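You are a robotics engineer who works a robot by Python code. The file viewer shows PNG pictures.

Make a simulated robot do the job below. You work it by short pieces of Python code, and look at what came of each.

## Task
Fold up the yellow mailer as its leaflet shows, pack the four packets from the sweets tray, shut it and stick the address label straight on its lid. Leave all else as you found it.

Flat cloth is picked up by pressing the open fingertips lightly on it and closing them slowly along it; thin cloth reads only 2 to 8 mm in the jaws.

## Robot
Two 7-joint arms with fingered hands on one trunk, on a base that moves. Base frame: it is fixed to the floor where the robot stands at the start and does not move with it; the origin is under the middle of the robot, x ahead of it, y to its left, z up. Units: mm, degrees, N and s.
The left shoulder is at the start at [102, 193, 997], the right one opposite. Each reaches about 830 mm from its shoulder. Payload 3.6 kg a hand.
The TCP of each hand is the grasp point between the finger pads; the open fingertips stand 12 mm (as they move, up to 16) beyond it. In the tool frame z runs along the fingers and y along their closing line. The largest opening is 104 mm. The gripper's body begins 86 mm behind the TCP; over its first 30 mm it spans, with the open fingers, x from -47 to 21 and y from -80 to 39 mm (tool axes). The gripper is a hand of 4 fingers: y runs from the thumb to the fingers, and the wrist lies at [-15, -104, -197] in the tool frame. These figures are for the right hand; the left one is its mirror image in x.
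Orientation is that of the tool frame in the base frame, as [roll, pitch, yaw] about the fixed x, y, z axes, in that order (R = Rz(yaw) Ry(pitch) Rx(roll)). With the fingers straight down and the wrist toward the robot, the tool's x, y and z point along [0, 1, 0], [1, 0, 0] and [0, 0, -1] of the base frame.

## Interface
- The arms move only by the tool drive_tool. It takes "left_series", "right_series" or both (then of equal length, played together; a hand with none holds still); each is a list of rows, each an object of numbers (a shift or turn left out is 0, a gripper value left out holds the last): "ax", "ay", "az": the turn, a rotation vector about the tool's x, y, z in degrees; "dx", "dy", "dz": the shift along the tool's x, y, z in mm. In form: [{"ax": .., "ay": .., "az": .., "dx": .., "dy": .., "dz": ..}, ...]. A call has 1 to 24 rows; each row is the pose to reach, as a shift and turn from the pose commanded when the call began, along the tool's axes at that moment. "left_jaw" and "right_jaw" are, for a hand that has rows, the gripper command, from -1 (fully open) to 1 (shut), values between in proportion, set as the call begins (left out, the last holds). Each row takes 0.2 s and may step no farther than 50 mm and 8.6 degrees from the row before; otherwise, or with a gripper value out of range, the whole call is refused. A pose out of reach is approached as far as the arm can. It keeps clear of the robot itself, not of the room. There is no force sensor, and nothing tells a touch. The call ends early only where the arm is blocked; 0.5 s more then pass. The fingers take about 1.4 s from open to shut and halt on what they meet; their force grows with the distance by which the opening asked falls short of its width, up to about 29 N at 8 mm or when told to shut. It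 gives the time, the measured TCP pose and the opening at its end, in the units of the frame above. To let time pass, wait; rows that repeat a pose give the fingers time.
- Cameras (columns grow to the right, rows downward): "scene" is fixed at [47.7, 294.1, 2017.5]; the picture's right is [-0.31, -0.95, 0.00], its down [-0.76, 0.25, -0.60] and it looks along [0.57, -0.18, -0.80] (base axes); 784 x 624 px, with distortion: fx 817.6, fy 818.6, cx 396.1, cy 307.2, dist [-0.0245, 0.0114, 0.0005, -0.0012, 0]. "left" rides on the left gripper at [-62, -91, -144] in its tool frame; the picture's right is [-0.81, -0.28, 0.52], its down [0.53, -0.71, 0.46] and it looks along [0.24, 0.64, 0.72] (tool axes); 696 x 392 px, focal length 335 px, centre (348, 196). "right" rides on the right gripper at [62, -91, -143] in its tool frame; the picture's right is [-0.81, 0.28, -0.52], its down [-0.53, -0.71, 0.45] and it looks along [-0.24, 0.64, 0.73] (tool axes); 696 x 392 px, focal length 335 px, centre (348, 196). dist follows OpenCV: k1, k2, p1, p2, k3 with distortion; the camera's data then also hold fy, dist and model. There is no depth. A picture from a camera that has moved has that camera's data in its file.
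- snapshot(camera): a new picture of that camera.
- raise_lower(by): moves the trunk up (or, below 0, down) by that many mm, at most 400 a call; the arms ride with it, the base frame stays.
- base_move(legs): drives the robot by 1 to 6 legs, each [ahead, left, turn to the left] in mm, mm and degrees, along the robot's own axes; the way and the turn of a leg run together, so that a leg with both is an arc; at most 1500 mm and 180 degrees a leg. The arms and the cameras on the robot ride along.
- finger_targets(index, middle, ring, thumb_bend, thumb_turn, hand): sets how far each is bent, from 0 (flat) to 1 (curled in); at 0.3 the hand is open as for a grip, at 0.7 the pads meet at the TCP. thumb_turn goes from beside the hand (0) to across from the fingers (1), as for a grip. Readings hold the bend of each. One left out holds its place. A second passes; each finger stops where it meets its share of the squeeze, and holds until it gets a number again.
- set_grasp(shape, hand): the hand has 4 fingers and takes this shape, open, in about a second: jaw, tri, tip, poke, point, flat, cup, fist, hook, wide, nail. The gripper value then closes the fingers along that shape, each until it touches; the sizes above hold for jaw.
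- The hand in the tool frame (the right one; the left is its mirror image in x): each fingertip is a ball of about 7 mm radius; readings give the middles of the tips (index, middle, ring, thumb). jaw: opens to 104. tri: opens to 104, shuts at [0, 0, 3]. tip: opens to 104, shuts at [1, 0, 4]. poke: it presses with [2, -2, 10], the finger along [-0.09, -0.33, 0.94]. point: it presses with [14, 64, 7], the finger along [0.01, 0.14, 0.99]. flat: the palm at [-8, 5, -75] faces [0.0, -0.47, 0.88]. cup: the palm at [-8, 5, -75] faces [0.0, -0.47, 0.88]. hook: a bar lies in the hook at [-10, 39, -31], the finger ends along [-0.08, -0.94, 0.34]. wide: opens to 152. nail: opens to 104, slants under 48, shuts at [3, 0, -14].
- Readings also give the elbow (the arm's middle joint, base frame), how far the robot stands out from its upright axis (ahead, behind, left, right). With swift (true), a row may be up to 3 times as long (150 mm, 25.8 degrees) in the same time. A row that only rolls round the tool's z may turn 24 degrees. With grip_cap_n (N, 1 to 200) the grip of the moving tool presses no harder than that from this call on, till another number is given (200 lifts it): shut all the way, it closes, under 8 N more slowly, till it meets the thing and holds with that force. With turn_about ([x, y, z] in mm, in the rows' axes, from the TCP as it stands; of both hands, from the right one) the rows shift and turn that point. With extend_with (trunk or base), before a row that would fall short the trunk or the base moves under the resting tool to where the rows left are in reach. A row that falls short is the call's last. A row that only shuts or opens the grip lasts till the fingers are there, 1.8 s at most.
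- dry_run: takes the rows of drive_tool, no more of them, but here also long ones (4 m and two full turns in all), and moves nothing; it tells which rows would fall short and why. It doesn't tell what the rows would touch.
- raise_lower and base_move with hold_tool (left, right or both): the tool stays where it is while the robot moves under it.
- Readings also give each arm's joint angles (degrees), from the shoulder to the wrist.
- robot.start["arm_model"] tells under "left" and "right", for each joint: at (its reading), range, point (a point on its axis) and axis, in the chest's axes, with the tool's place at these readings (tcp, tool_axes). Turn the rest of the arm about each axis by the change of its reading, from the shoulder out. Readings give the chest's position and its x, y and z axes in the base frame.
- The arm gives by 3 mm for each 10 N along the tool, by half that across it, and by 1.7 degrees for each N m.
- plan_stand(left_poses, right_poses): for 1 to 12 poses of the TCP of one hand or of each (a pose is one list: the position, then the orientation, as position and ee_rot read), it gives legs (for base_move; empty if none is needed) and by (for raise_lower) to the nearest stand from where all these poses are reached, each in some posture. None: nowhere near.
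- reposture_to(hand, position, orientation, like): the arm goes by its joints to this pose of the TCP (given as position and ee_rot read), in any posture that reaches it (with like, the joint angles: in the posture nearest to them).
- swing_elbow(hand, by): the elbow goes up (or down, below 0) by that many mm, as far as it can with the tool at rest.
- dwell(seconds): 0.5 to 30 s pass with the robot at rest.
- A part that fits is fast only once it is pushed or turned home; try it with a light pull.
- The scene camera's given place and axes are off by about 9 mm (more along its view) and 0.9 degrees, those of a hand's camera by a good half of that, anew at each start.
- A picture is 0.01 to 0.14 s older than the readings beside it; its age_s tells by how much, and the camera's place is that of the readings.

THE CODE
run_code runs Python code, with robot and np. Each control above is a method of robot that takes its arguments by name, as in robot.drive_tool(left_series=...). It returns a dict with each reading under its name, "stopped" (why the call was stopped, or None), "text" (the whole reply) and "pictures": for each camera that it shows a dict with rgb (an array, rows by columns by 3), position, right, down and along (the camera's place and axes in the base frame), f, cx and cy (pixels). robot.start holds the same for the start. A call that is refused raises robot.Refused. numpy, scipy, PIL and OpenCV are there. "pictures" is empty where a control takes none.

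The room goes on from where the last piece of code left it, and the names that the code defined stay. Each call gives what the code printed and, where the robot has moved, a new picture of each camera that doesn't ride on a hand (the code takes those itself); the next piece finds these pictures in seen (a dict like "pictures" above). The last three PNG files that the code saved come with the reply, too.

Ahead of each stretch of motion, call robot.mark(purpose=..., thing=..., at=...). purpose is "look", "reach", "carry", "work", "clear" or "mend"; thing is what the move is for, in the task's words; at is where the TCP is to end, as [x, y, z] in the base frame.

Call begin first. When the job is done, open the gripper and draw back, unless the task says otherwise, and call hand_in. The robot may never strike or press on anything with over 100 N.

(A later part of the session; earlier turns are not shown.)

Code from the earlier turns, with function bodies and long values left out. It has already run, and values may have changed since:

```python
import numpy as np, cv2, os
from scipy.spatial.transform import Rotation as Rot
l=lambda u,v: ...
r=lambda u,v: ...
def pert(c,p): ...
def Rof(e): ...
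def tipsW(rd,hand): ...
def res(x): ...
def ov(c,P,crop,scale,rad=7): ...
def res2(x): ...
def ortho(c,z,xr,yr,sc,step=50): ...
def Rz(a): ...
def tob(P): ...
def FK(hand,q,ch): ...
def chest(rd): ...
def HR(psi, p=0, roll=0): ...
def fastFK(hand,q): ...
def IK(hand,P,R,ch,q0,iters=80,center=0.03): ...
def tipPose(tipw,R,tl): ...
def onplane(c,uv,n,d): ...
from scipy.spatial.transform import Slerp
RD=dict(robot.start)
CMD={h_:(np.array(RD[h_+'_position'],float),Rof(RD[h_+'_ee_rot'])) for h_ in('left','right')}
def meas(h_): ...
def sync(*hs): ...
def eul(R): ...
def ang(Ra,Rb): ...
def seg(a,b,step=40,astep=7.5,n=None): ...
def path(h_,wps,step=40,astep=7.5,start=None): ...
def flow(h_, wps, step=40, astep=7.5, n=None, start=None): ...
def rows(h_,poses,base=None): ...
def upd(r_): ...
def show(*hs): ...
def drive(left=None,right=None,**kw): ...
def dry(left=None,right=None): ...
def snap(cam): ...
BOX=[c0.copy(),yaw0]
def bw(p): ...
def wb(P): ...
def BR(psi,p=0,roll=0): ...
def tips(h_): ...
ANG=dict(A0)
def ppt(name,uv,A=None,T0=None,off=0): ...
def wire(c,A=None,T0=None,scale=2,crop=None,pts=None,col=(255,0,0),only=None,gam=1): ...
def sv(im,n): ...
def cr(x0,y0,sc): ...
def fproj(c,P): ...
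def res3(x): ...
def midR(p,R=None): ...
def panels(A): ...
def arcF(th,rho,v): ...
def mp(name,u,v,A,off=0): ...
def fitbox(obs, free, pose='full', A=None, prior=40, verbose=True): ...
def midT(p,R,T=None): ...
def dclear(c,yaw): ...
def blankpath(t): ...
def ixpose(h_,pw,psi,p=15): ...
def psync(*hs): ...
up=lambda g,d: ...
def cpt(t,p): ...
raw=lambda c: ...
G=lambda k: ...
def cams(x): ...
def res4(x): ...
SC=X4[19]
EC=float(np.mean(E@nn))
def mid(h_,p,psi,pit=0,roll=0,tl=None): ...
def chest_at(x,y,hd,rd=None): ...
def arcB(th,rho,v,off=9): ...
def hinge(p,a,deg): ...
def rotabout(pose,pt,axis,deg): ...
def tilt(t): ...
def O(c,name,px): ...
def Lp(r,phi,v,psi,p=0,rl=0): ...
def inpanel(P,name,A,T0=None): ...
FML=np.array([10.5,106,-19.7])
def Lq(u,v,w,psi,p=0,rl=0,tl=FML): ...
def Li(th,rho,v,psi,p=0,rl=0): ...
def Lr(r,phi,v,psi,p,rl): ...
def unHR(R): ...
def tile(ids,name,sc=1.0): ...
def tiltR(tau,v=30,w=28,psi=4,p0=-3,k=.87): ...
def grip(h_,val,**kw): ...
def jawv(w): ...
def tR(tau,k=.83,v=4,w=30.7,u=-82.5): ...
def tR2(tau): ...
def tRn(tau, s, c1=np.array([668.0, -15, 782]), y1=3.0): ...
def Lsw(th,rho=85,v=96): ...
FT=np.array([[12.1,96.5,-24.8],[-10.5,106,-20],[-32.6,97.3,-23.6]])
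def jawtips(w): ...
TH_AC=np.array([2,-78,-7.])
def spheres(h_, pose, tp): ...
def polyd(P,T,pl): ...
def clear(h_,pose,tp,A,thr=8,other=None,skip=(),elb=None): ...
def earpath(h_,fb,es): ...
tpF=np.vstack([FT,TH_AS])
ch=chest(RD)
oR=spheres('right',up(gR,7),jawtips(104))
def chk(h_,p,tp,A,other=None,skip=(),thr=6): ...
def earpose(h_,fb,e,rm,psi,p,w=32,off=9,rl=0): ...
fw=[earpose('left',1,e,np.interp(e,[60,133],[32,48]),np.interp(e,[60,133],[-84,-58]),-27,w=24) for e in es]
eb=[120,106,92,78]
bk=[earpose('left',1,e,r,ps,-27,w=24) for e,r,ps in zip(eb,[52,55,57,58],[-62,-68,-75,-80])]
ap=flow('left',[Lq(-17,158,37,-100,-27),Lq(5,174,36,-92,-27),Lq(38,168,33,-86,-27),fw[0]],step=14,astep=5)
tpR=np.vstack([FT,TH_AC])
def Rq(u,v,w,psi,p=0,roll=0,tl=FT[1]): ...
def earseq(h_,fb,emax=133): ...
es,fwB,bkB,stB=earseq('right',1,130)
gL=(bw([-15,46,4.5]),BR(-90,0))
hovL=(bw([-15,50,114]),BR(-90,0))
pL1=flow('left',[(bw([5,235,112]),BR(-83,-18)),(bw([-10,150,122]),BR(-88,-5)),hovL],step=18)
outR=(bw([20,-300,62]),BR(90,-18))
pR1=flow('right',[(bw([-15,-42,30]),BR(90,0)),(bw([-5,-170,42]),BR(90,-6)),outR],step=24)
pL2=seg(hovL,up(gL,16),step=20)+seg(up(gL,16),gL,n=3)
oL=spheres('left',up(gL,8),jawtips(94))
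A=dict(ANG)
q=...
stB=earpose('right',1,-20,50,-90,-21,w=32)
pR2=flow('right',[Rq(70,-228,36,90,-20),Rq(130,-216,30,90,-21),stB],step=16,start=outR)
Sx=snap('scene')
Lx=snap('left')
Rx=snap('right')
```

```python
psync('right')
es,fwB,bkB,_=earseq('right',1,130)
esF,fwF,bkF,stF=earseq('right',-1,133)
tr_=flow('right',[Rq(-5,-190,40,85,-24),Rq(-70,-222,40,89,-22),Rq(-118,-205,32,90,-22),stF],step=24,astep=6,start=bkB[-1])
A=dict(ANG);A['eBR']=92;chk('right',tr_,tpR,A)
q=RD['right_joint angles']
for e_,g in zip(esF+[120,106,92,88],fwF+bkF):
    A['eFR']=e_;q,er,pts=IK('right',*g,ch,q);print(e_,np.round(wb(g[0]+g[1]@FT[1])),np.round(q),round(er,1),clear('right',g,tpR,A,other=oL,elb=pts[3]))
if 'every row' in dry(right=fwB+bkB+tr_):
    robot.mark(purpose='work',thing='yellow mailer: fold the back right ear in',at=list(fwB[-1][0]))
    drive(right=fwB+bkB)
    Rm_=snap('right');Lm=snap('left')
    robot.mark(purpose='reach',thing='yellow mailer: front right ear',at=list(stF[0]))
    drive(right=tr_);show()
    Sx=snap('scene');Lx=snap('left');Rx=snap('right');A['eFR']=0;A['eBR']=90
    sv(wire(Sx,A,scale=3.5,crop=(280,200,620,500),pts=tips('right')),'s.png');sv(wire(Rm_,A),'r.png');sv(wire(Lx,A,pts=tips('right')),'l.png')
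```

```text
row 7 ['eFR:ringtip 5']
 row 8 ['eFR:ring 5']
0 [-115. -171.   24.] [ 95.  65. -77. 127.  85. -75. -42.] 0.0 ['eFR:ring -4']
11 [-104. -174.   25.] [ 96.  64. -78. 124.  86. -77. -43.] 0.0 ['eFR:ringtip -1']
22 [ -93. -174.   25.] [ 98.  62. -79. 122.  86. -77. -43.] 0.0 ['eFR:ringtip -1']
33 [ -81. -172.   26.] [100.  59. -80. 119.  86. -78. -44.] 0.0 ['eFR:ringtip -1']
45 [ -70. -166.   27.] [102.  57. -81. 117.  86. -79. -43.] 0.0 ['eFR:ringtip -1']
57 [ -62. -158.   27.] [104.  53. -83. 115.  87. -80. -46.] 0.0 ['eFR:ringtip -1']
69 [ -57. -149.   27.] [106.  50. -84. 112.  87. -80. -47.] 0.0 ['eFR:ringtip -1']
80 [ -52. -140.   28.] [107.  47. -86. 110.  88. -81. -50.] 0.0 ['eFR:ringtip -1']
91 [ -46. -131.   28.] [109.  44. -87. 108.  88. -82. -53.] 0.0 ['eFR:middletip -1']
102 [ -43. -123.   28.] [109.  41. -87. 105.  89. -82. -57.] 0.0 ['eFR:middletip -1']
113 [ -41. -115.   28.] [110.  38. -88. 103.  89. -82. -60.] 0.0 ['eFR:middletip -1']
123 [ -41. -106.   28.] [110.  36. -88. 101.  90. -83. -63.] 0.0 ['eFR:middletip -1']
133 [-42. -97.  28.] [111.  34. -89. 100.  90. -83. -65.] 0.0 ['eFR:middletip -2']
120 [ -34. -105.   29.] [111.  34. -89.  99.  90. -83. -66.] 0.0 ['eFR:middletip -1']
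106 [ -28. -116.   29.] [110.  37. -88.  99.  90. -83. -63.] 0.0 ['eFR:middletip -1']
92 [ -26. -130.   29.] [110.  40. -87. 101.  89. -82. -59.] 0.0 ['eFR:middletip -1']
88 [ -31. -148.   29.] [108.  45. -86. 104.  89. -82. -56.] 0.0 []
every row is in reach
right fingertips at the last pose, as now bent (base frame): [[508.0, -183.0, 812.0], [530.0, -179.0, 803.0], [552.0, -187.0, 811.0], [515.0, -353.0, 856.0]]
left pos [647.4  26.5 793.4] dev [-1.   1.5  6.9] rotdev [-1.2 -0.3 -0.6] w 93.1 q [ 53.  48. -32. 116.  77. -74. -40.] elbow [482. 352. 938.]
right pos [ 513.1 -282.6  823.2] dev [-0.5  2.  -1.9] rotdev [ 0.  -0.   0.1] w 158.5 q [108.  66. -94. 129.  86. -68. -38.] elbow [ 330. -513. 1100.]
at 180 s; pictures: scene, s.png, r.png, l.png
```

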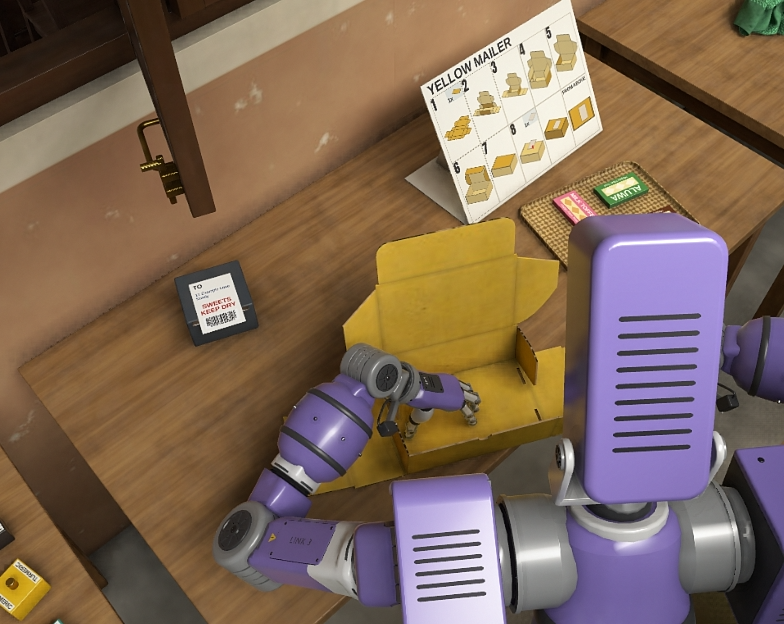

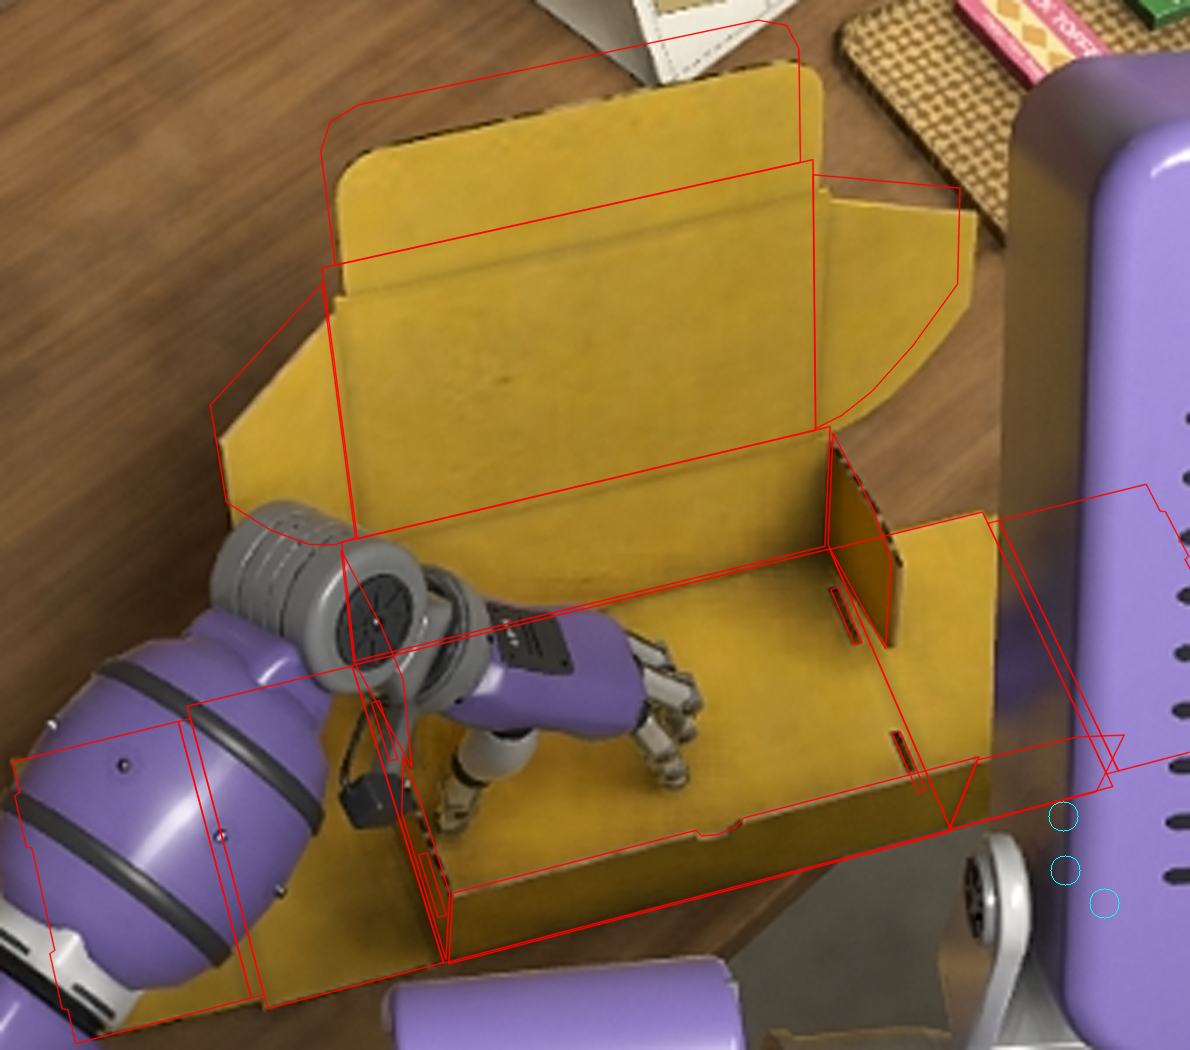

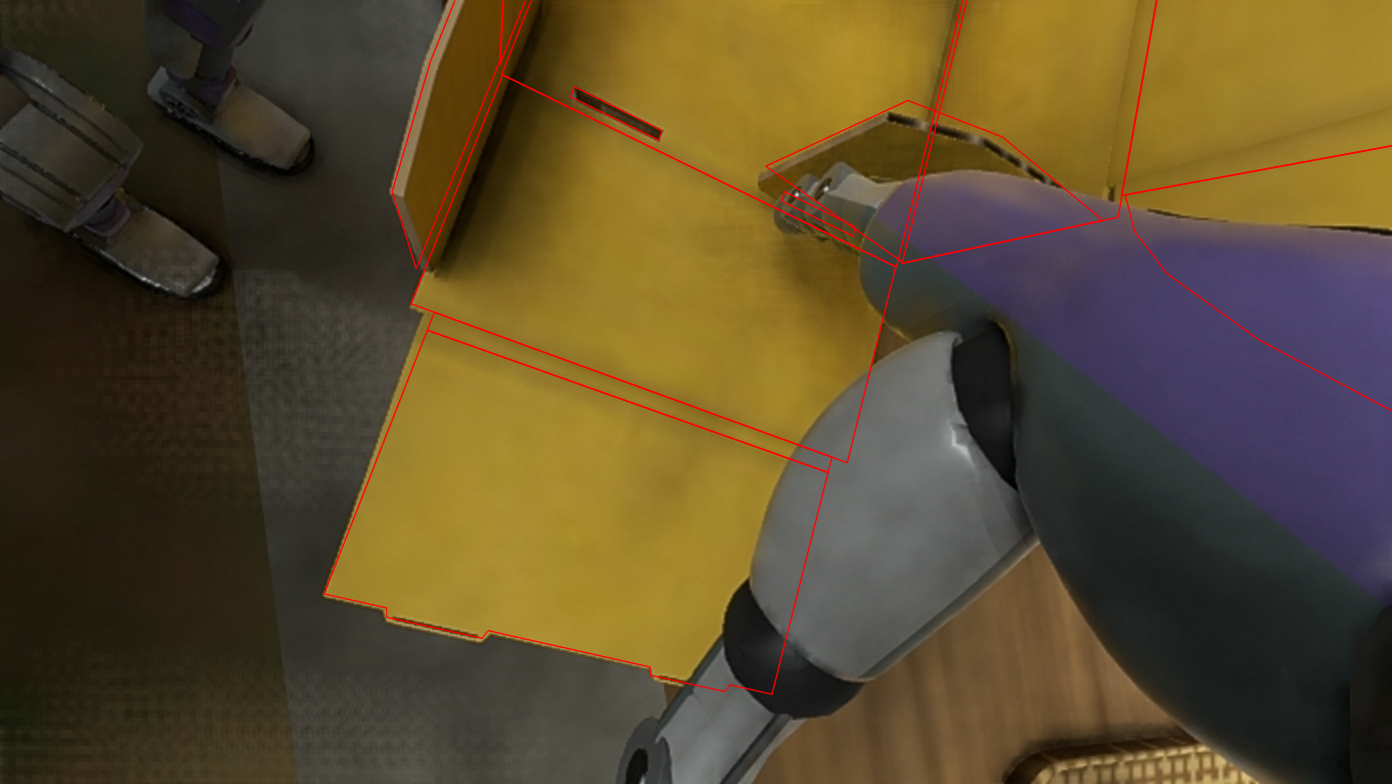

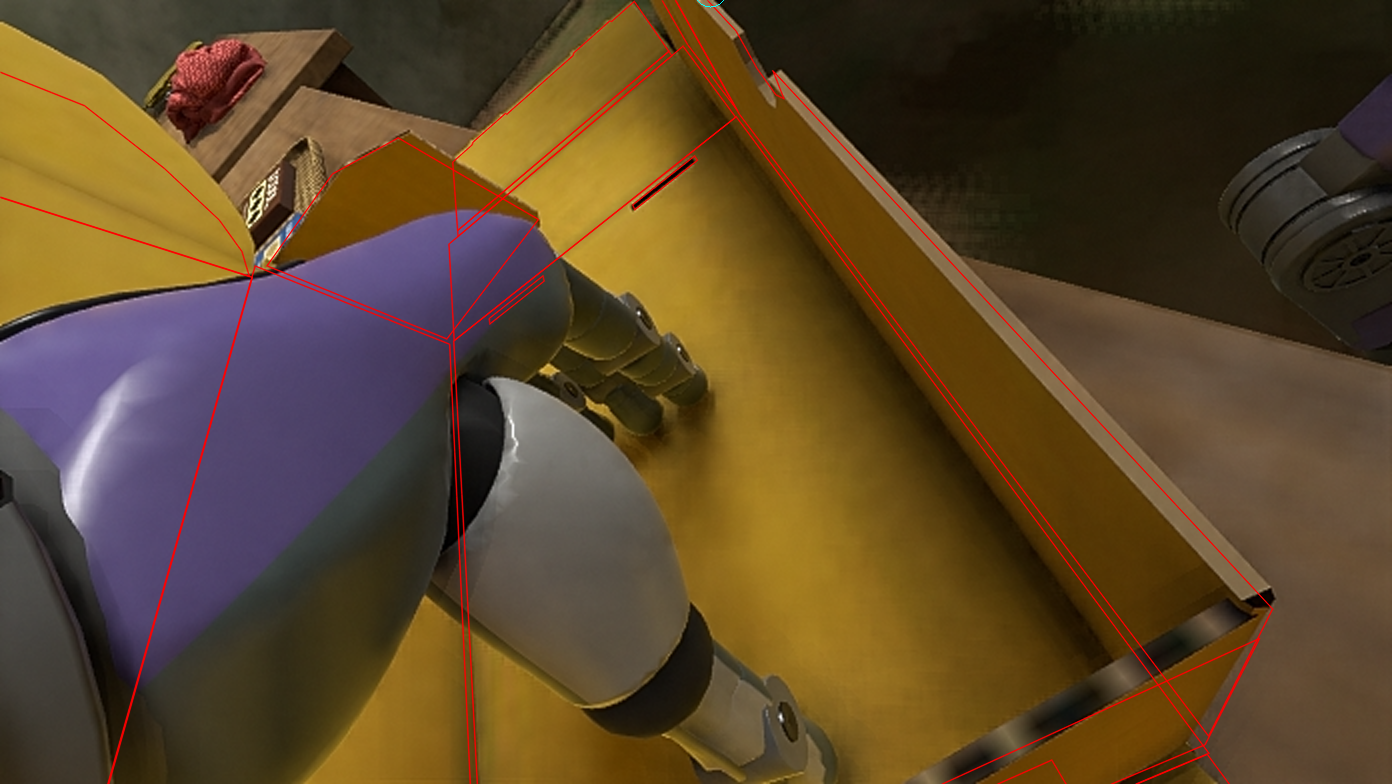

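```python
psync('right');ANG.update(eBR=88,B=78,lid=0)
esF,fwF,bkF,stF=earseq('right',-1,135)
if 'every row' in dry(right=fwF+bkF):
    robot.mark(purpose='work',thing='yellow mailer: fold the front right ear in',at=list(fwF[-1][0]))
    drive(right=fwF+bkF);show();ANG['eFR']=90
    Sx=snap('scene');Lx=snap('left');Rx=snap('right')
    sv(wire(Sx,ANG,scale=3.5,crop=(280,200,620,500),pts=tips('right')),'s.png');sv(wire(Rx,ANG),'r.png');sv(wire(Lx,ANG,pts=tips('right')),'l.png')
```

```text
every row is in reach
right fingertips at the last pose, as now bent (base frame): [[607.0, -175.0, 819.0], [628.0, -164.0, 810.0], [651.0, -165.0, 818.0], [655.0, -331.0, 879.0]]
left pos [647.5  26.9 793.3] dev [-0.9  1.9  6.8] rotdev [-0.9 -0.1 -0.4] w 92.8 q [ 53.  48. -32. 116.  77. -74. -40.] elbow [483. 345. 940.]
right pos [ 640.3 -268.8  840.2] dev [ 3.1 -3.1  0.3] rotdev [0.2 0.  0.1] w 158.9 q [114.  43. -94. 102.  92. -77. -57.] elbow [ 440. -461. 1102.]
at 184 s; pictures: scene, s.png, r.png, l.png
```

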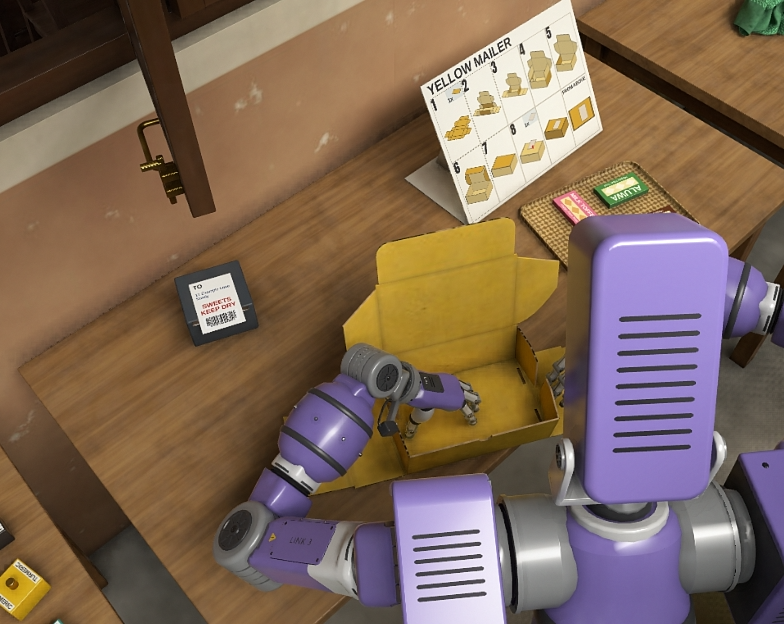

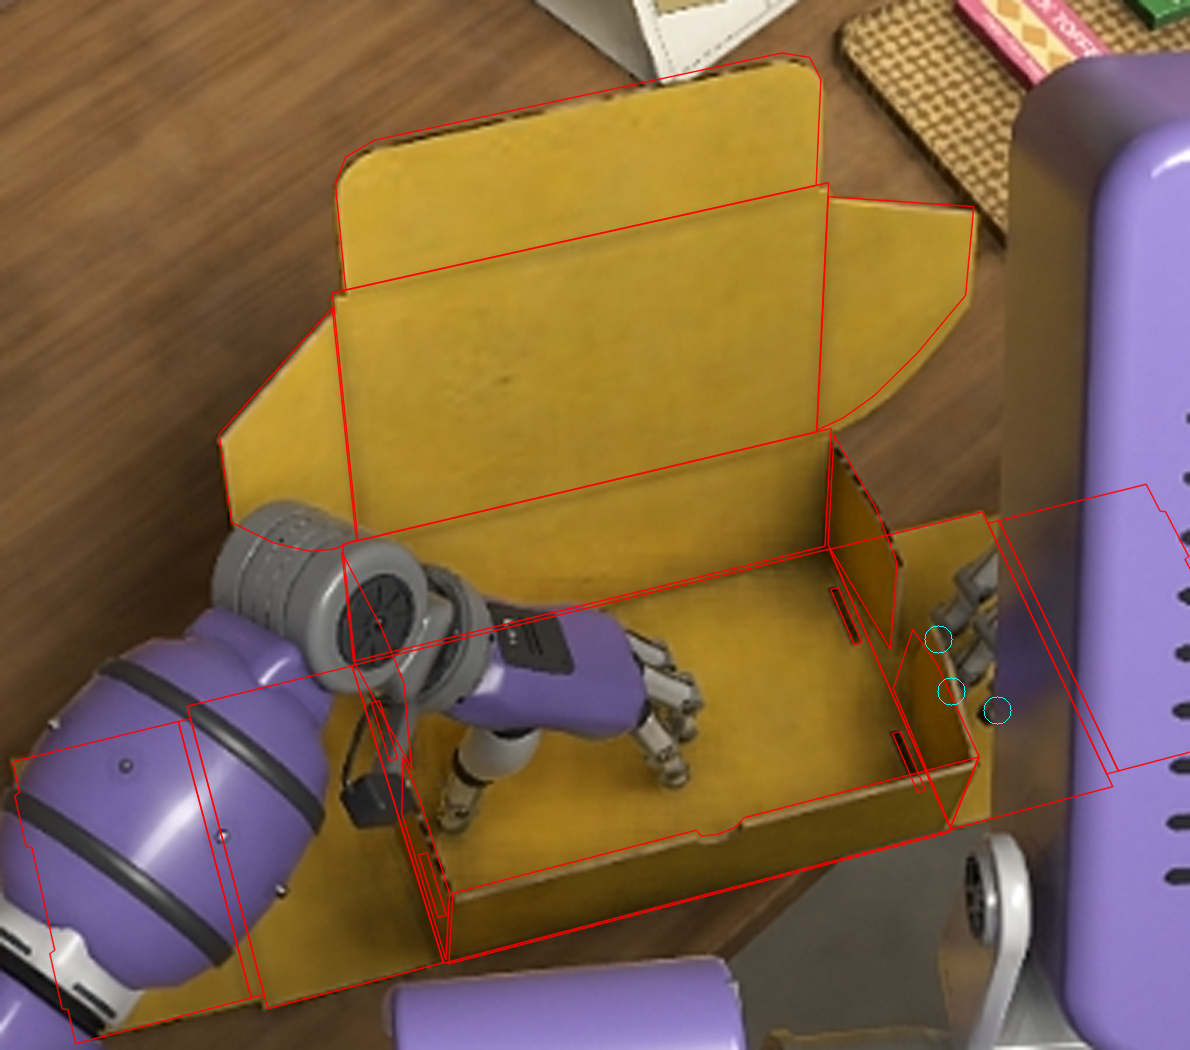

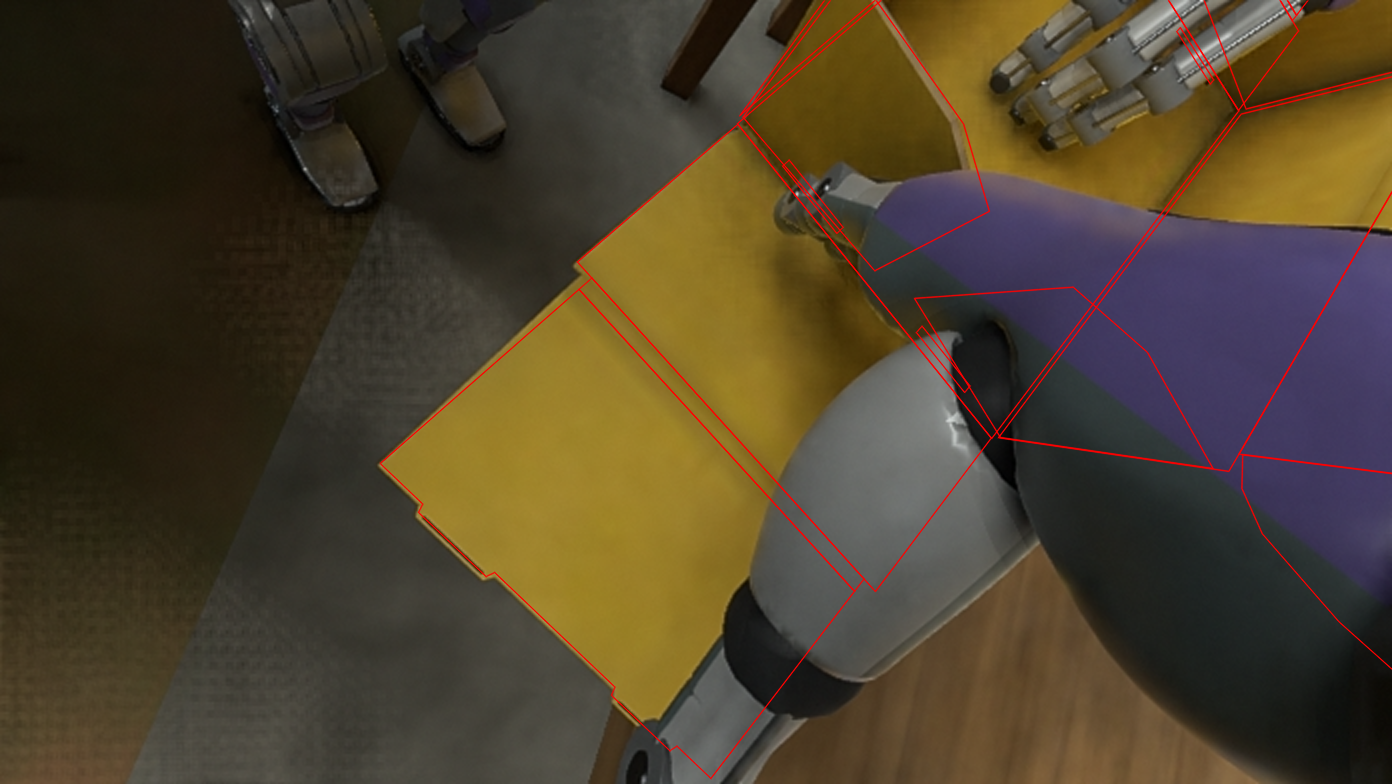

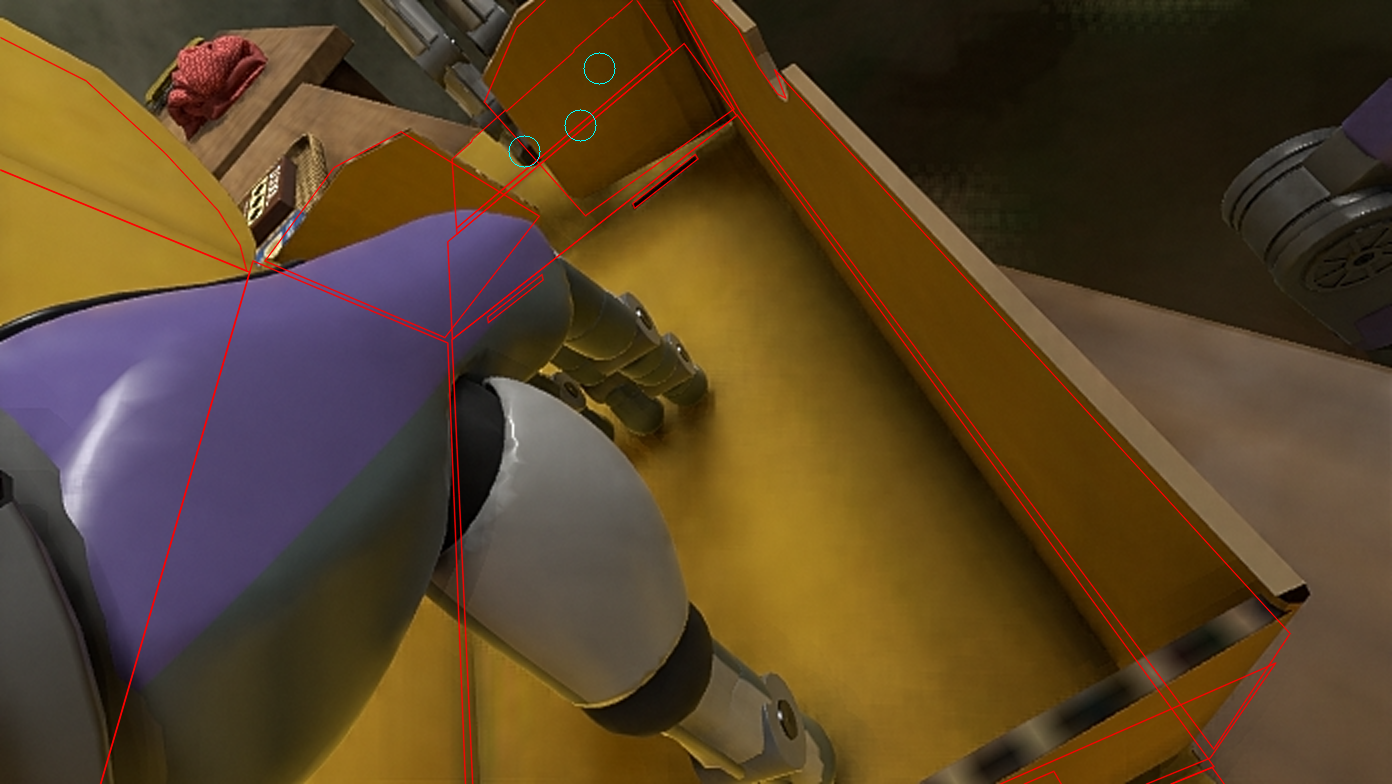

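```python
ANG.update(F=84.5,B=78,lid=1,eFR=91)
robot.mark(purpose='reach',thing='yellow mailer: right side flap',at=list(bw([-35,-330,-60])))
upd(robot.finger_targets(hand='right',index=.15,middle=.17,ring=.15,thumb_bend=.68));print(RD['right_fingertips'],RD['right_bend'])
psync('right')
tl=np.array(RD['right_fingertips'][1]);tpS=np.vstack([RD['right_fingertips'][:3],[0,-10,3]])
W=[Rq(-32,-250,42,95,-12,tl=tl),Rq(-34,-322,22,86,8,tl=tl),Rq(-32,-326,-22,82,24,tl=tl),Rq(-28,-300,-31,81,31,tl=tl),Rq(-25,-263,-29,81,33,tl=tl)]
pR=flow('right',W,step=24,astep=6);print(len(pR));chk('right',pR,tpS,ANG,thr=8)
def tabled(h_,g,tp):
    N,C,Rr=spheres(h_,g,tp);e=EC-C[:,:2]@np.array([.9086,.4175]);d=np.hypot(np.maximum(e,0),np.maximum(C[:,2]-780,0))-Rr;i=d.argmin();return N[i],round(d[i])
print([tabled('right',g,tpS) for g in pR])
if 'every row' in dry(right=pR):
    drive(right=pR);show('right');print(RD['right_fingertips'],RD['right_bend'],[np.round(wb(t),1) for t in tips('right')])
    Sx=snap('scene');Rx=snap('right');sv(wire(Rx,ANG,pts=tips('right')),'r.png')
```

```text
[[9.1, 79.4, -8.4], [-10.5, 81.7, -2.2], [-30.1, 80.4, -8.7], [3.8, -24.7, 7.4]] [0.15, 0.17, 0.15, 0.33, 0.98]
14
 row 12 ['fR:index 0']
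 row 13 ['fR:index -7']
[('middletip', 27), ('ringtip', 36), ('ringtip', 44), ('ringtip', 53), ('ringtip', 61), ('ringtip', 66), ('ringtip', 68), ('ringtip', 66), ('ringtip', 62), ('ringtip', 62), ('ringtip', 61), ('ringtip', 50), ('ringtip', 39), ('ringtip', 28)]
every row is in reach
right fingertips at the last pose, as now bent (base frame): [[603.0, -283.0, 756.0], [624.0, -282.0, 752.0], [642.0, -291.0, 757.0], [593.0, -362.0, 687.0]]
right pos [ 600.7 -346.3  707.2] dev [-0.   0.8  0.5] rotdev [-0.2  0.1  0.1] w 89.3 q [  70.   49.  -62.   54.  144.  -80. -118.] elbow [ 339. -466.  966.]
[[9.1, 79.4, -8.4], [-10.5, 81.7, -2.2], [-30.1, 80.4, -8.7], [4.0, -24.0, 7.0]] [0.15, 0.17, 0.15, 0.33, 0.98] [array([ -45.2, -264.2,  -24.7]), array([ -25. , -262. ,  -28.7]), array([  -6.4, -269.6,  -24. ]), array([ -52.5, -342.6,  -93.7])]
at 188 s; pictures: scene, r.png
```

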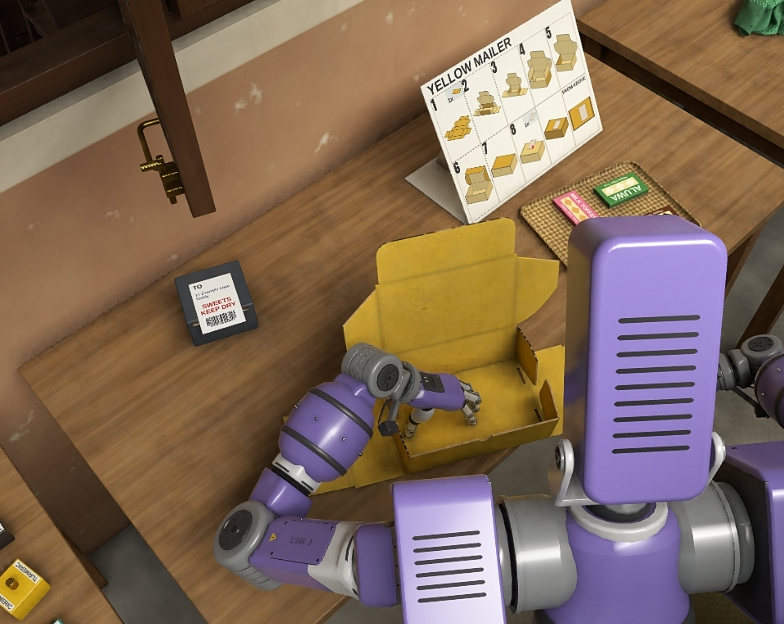

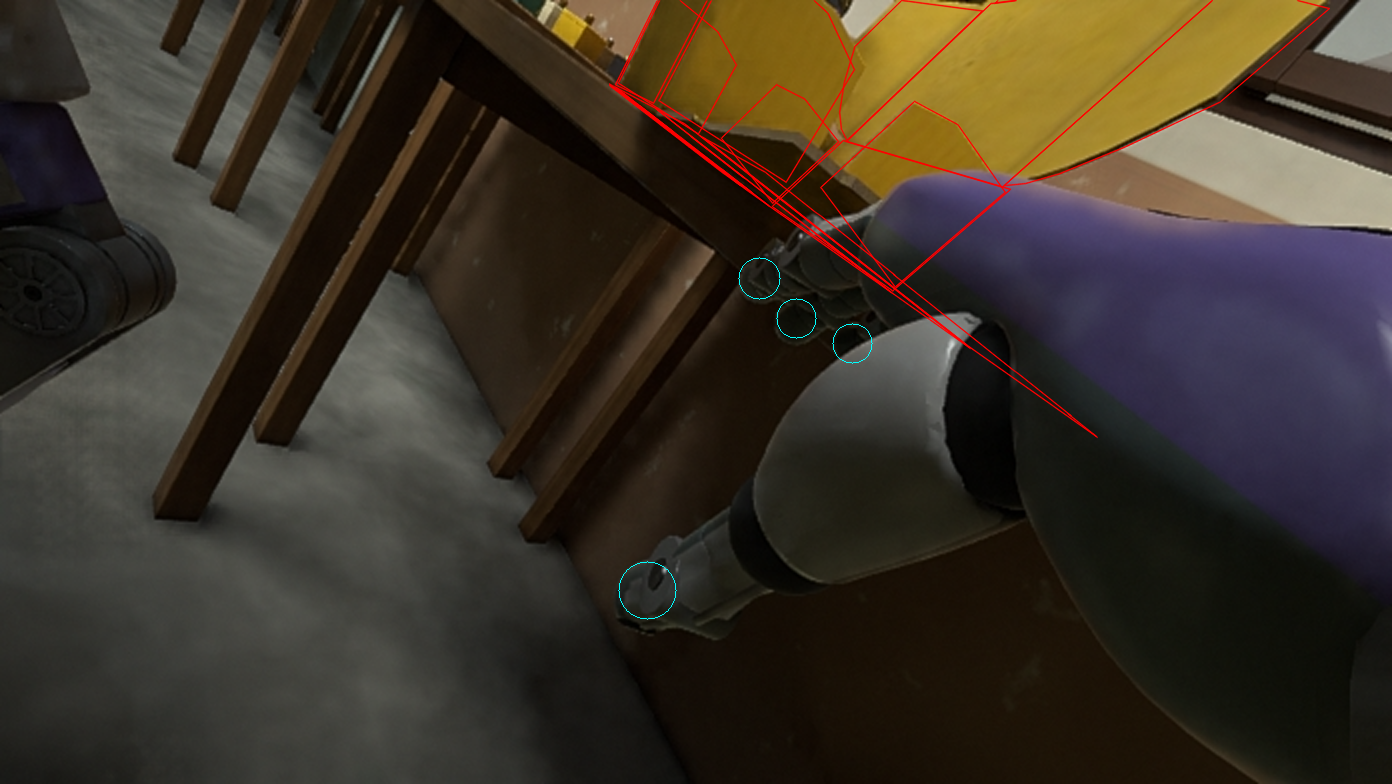

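```python
def flappt(sg,s,phi,r,u,off=9.5):
    # point 'off' outside the inner flap, r from its hinge; sg=+1 left, -1 right
    S_='L' if sg>0 else 'R';A=dict(ANG);A.update({'s'+S_:s,'p1'+S_:phi/2,'p2'+S_:phi/2})
    return mp('f'+S_,u/SC,sg*(212.5+r/SC),A,off=-off),A
psync('right')
tl=np.array(RD['right_fingertips'][1]);tpS=np.array(RD['right_fingertips'])
tab=[(6,5,47,33,81,-25,19),(14,10,46,32,82,-25,15),(26,15,46,28,84,-22,12),(39,18,46,23,86,-18,10),(52,20,46,17,88,-12,10),(65,22,46,11,89,-6,10),(78,25,46,6,90,-2,10),(89,29,47,2,90,0,10),(90,44,52,0,90,0,10),(90,60,58,2,90,0,9.5),(90,76,66,6,90,0,9)]
W=[];q=RD['right_joint angles'];oL=spheres('left',meas('left'),jawtips(94))
for s,phi,r,p,psi,u,off in tab:
    pt,A=flappt(-1,s,phi,r,u,off);g=Rq(*pt,psi,p,tl=tl);W.append(g);q,er,pts=IK('right',*g,ch,q)
    print(s,phi,np.round(pt),np.round(q),round(er,1),clear('right',g,tpS,A,other=oL,elb=pts[3]),tabled('right',g,tpS),'thumb',np.round(wb(g[0]+g[1]@tpS[3])))
pR=flow('right',W,step=17,astep=5);print(len(pR))
if 'every row' in dry(right=pR):
    robot.mark(purpose='work',thing='yellow mailer: fold the right side wall up and its flap over',at=list(W[-1][0]))
    drive(right=pR);show();print([np.round(wb(t),1) for t in tips('right')])
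    Sx=snap('scene');Lx=snap('left');Rx=snap('right')
    sv(wire(Sx,A,scale=3.5,crop=(280,200,620,500),pts=tips('right')),'s.png');sv(wire(Rx,A,pts=tips('right')),'r.png');sv(wire(Lx,A,pts=tips('right')),'l.png')
```

```text
6 5 [ -25. -264.   -0.] [  54.   41.  -21.   61.  115.  -92. -103.] 0.0 ['fR:ring -8'] ('ringtip', 29) thumb [ -52. -345.  -65.]
14 10 [ -25. -261.   27.] [ 55.  44. -21.  67. 117. -91. -98.] 0.0 ['fR:index -9'] ('ringtip', 41) thumb [ -51. -343.  -37.]
26 15 [ -22. -249.   61.] [ 58.  48. -25.  76. 117. -89. -90.] 0.0 ['fR:index -5'] ('ringtip', 66) thumb [ -46. -336.    4.]
39 18 [ -18. -229.   91.] [ 64.  51. -30.  84. 117. -86. -82.] 0.0 ['fR:index -2'] ('middletip', 89) thumb [ -39. -321.   41.]
52 20 [ -12. -205.  113.] [ 73.  53. -40.  90. 116. -83. -75.] 0.0 ['fR:middletip 1'] ('thumb', 96) thumb [ -30. -303.   73.]
65 22 [  -6. -176.  128.] [ 84.  53. -49.  95. 113. -81. -66.] 0.0 ['fR:middletip 1'] ('thumb', 107) thumb [ -22. -278.   99.]
78 25 [  -2. -144.  137.] [ 92.  51. -57.  99. 110. -79. -59.] 0.0 ['fR:middletip 1'] ('thumb', 116) thumb [ -17. -248.  116.]
89 29 [   0. -114.  138.] [ 98.  47. -63. 102. 107. -77. -51.] 0.0 ['fR:middletip 1'] ('thumb', 121) thumb [ -14. -219.  125.]
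90 44 [  0. -95. 136.] [100.  45. -66. 103. 105. -77. -47.] 0.0 ['fR:middletip 1'] ('thumb', 122) thumb [ -15. -201.  127.]
90 60 [  0. -78. 129.] [ 97.  43. -64. 103. 103. -75. -47.] 0.0 ['fR:middletip 0'] ('thumb', 111) thumb [ -14. -183.  116.]
90 76 [  0. -60. 116.] [ 92.  42. -61. 103. 102. -72. -48.] 0.0 ['fR:middletip 0'] ('thumb', 91) thumb [ -15. -164.   96.]
21
every row is in reach
right fingertips at the last pose, as now bent (base frame): [[637.0, -83.0, 902.0], [657.0, -82.0, 897.0], [676.0, -84.0, 904.0], [638.0, -184.0, 877.0]]
left pos [647.4  26.8 793. ] dev [-1.   1.8  6.5] rotdev [-0.8 -0.2 -0.4] w 92.6 q [ 54.  48. -32. 116.  77. -74. -39.] elbow [489. 349. 939.]
right pos [ 643.2 -160.5  886.5] dev [-1.3  1.7 -0.7] rotdev [ 0.1 -0.2  0.4] w 89.2 q [ 98.  44. -71. 103. 107. -66. -51.] elbow [ 421. -458. 1048.]
[array([-21.5, -61.5, 121.3]), array([  4.1, -52.1, 120.4]), array([ 17.7, -60.3, 121.8]), array([ -15.6, -162.7,   95. ])]
at 193 s; pictures: scene, s.png, r.png, l.png
```

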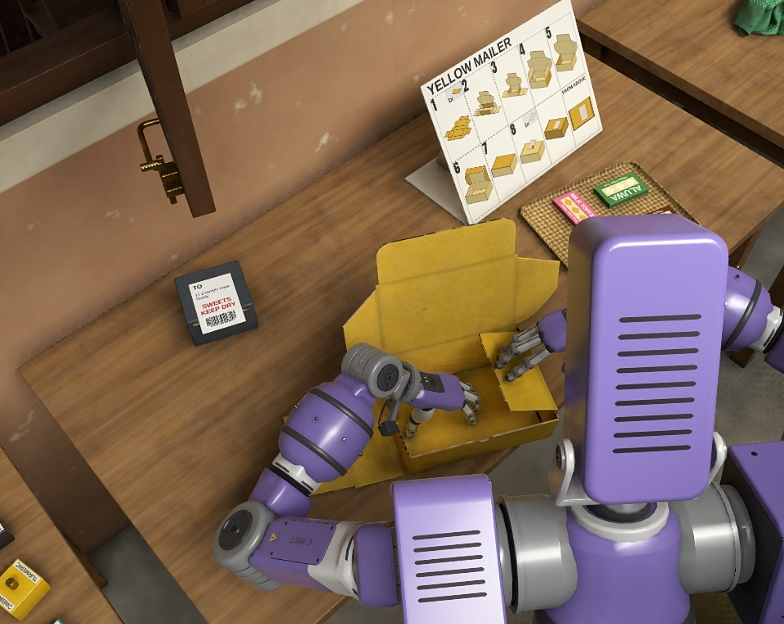

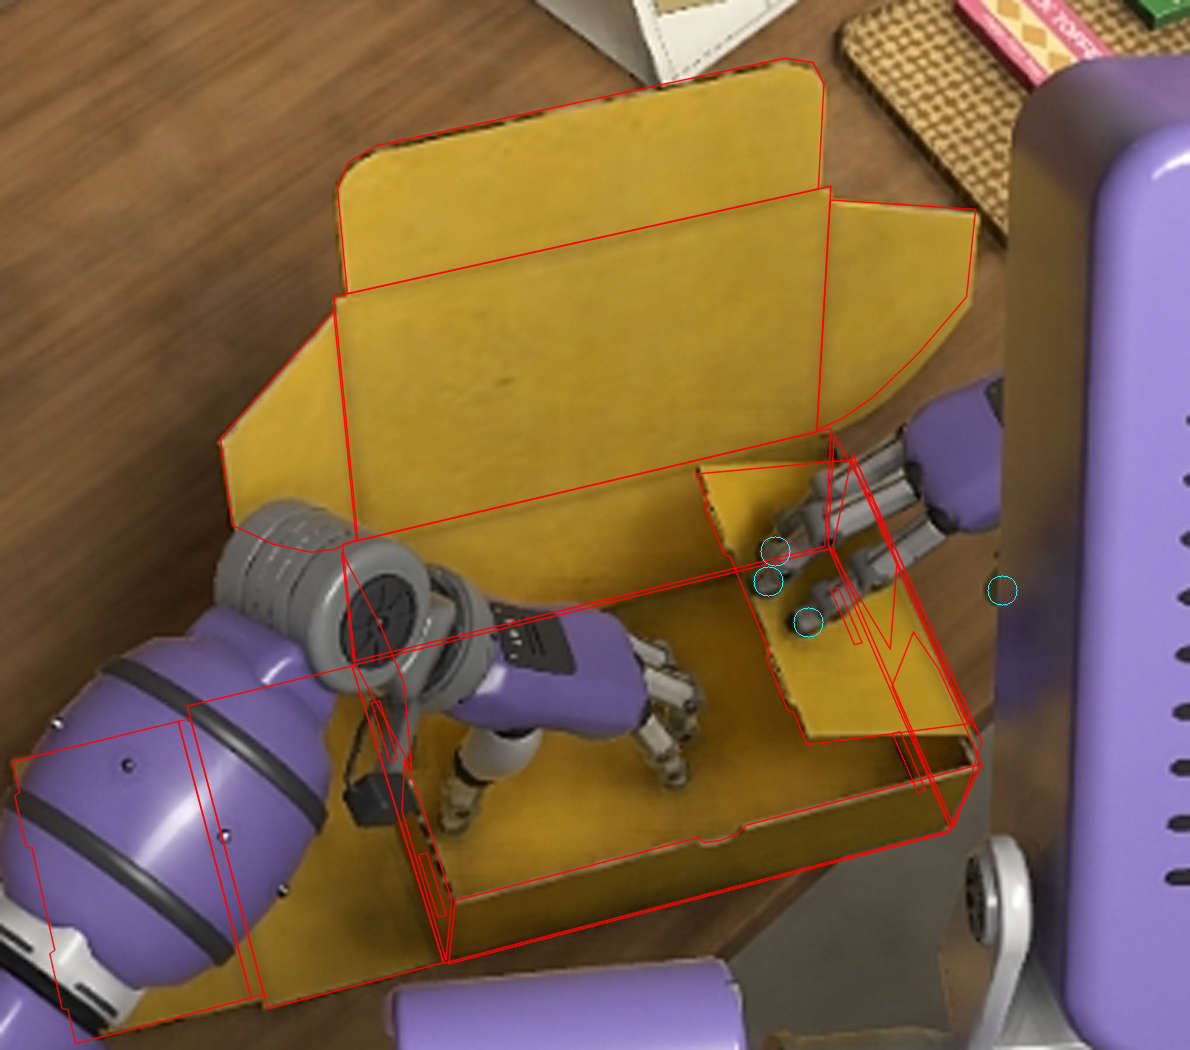

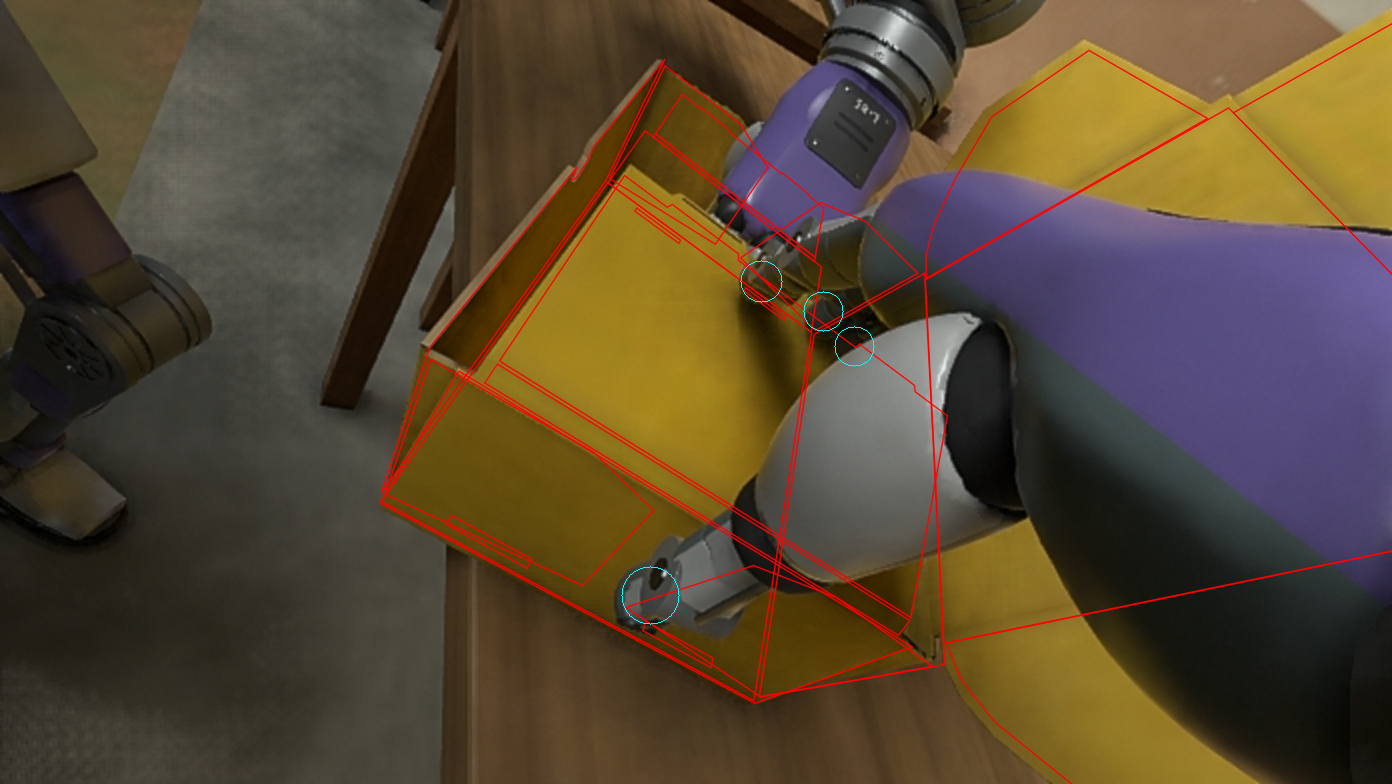

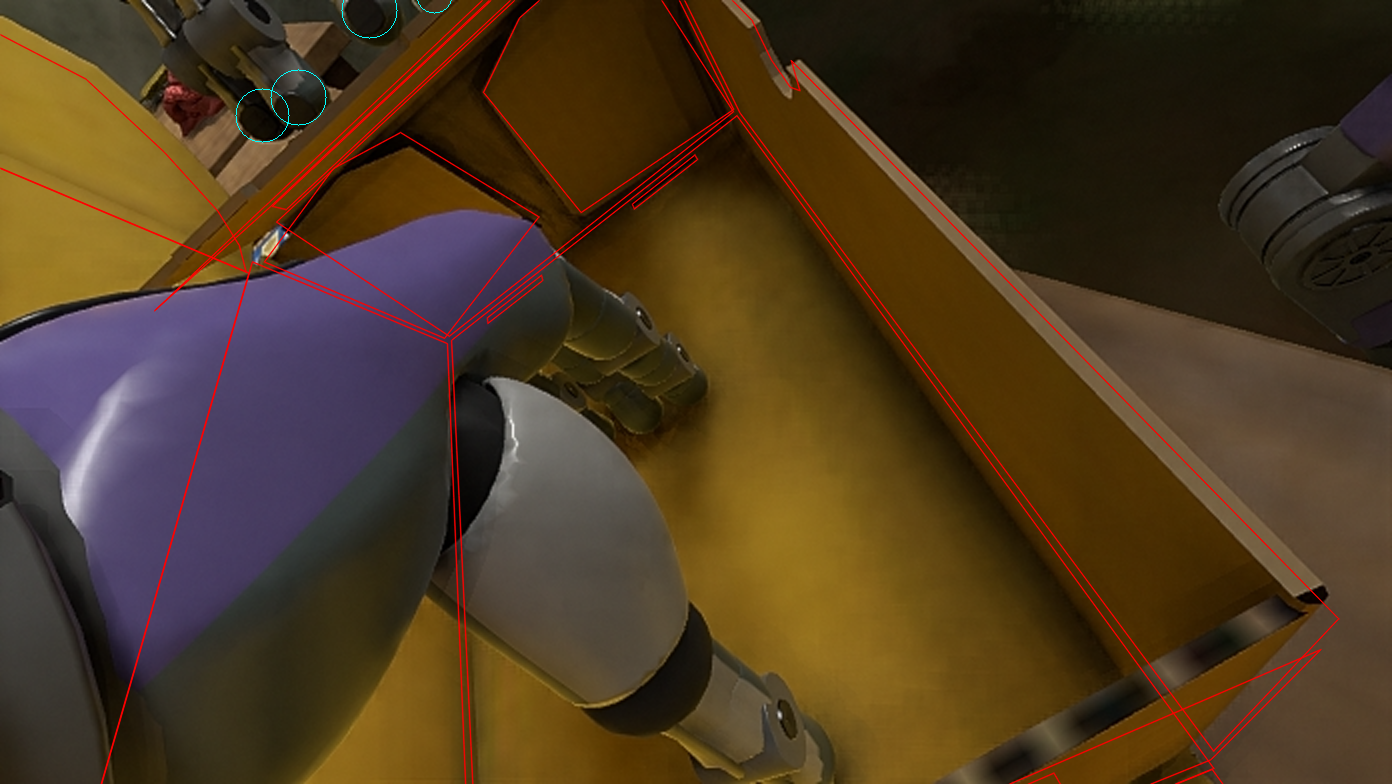

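```python
psync('right');print(wb(CMD['right'][0]))
g1=(bw([-11,-99,80]),BR(90,14))
a=CMD['right'];ts=[.03,.09,.17,.27,.38,.5,.63,.76,.89,1]
sl=Slerp([0,1],Rot.from_matrix([a[1],g1[1]]));pa,pb=wb(a[0]),wb(g1[0])
pR=[(bw([pa[0]+(pb[0]-pa[0])*t,pa[1]+(pb[1]-pa[1])*t,pa[2]+(pb[2]-pa[2])*t**1.6+5*np.sin(np.pi*t)]),sl(t).as_matrix()) for t in ts]
A=flappt(-1,90,100,60,0)[1];print(clear('right',g1,jawtips(62),A,other=oL))
robot.mark(purpose='work',thing='yellow mailer: roll the right flap over',at=list(g1[0]))
drive(right=pR,right_jaw=jawv(62));show();print([np.round(wb(t),1) for t in tips('right')],RD['right_fingertips'])
Sx=snap('scene');Lx=snap('left');Rx=snap('right')
sv(wire(Sx,A,scale=3.5,crop=(280,200,620,500),pts=tips('right')),'s.png');sv(wire(Rx,A,pts=tips('right')),'r.png');sv(wire(Lx,A,pts=tips('right')),'l.png')
```

```text
[ -11.8 -139.5  104.5]
['eFR:thumb 4', 'sR:thumb 0', 'spR:thumb 7', 'fR:middletip -4']
left pos [647.   26.7 793. ] dev [-1.4  1.7  6.5] rotdev [-0.8 -0.2 -0.5] w 92.6 q [ 54.  48. -32. 116.  77. -74. -39.] elbow [487. 349. 938.]
right pos [ 645.4 -121.6  862.5] dev [-0.5 -1.5  0.5] rotdev [ 0.1 -0.1  0.1] w 62.1 q [ 93.  41. -71. 101. 109. -59. -55.] elbow [ 426. -447. 1019.]
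[array([-17.9, -62.9,  85.8]), array([  0.1, -60.6,  86.4]), array([ 16.6, -63.4,  90.6]), array([ -12.1, -138. ,   68.2])] [[6.5, 37.8, 4.0], [-11.5, 40.2, 4.0], [-28.0, 38.5, -0.7], [0.8, -39.3, 2.8]]
at 196 s; pictures: scene, s.png, r.png, l.png
```

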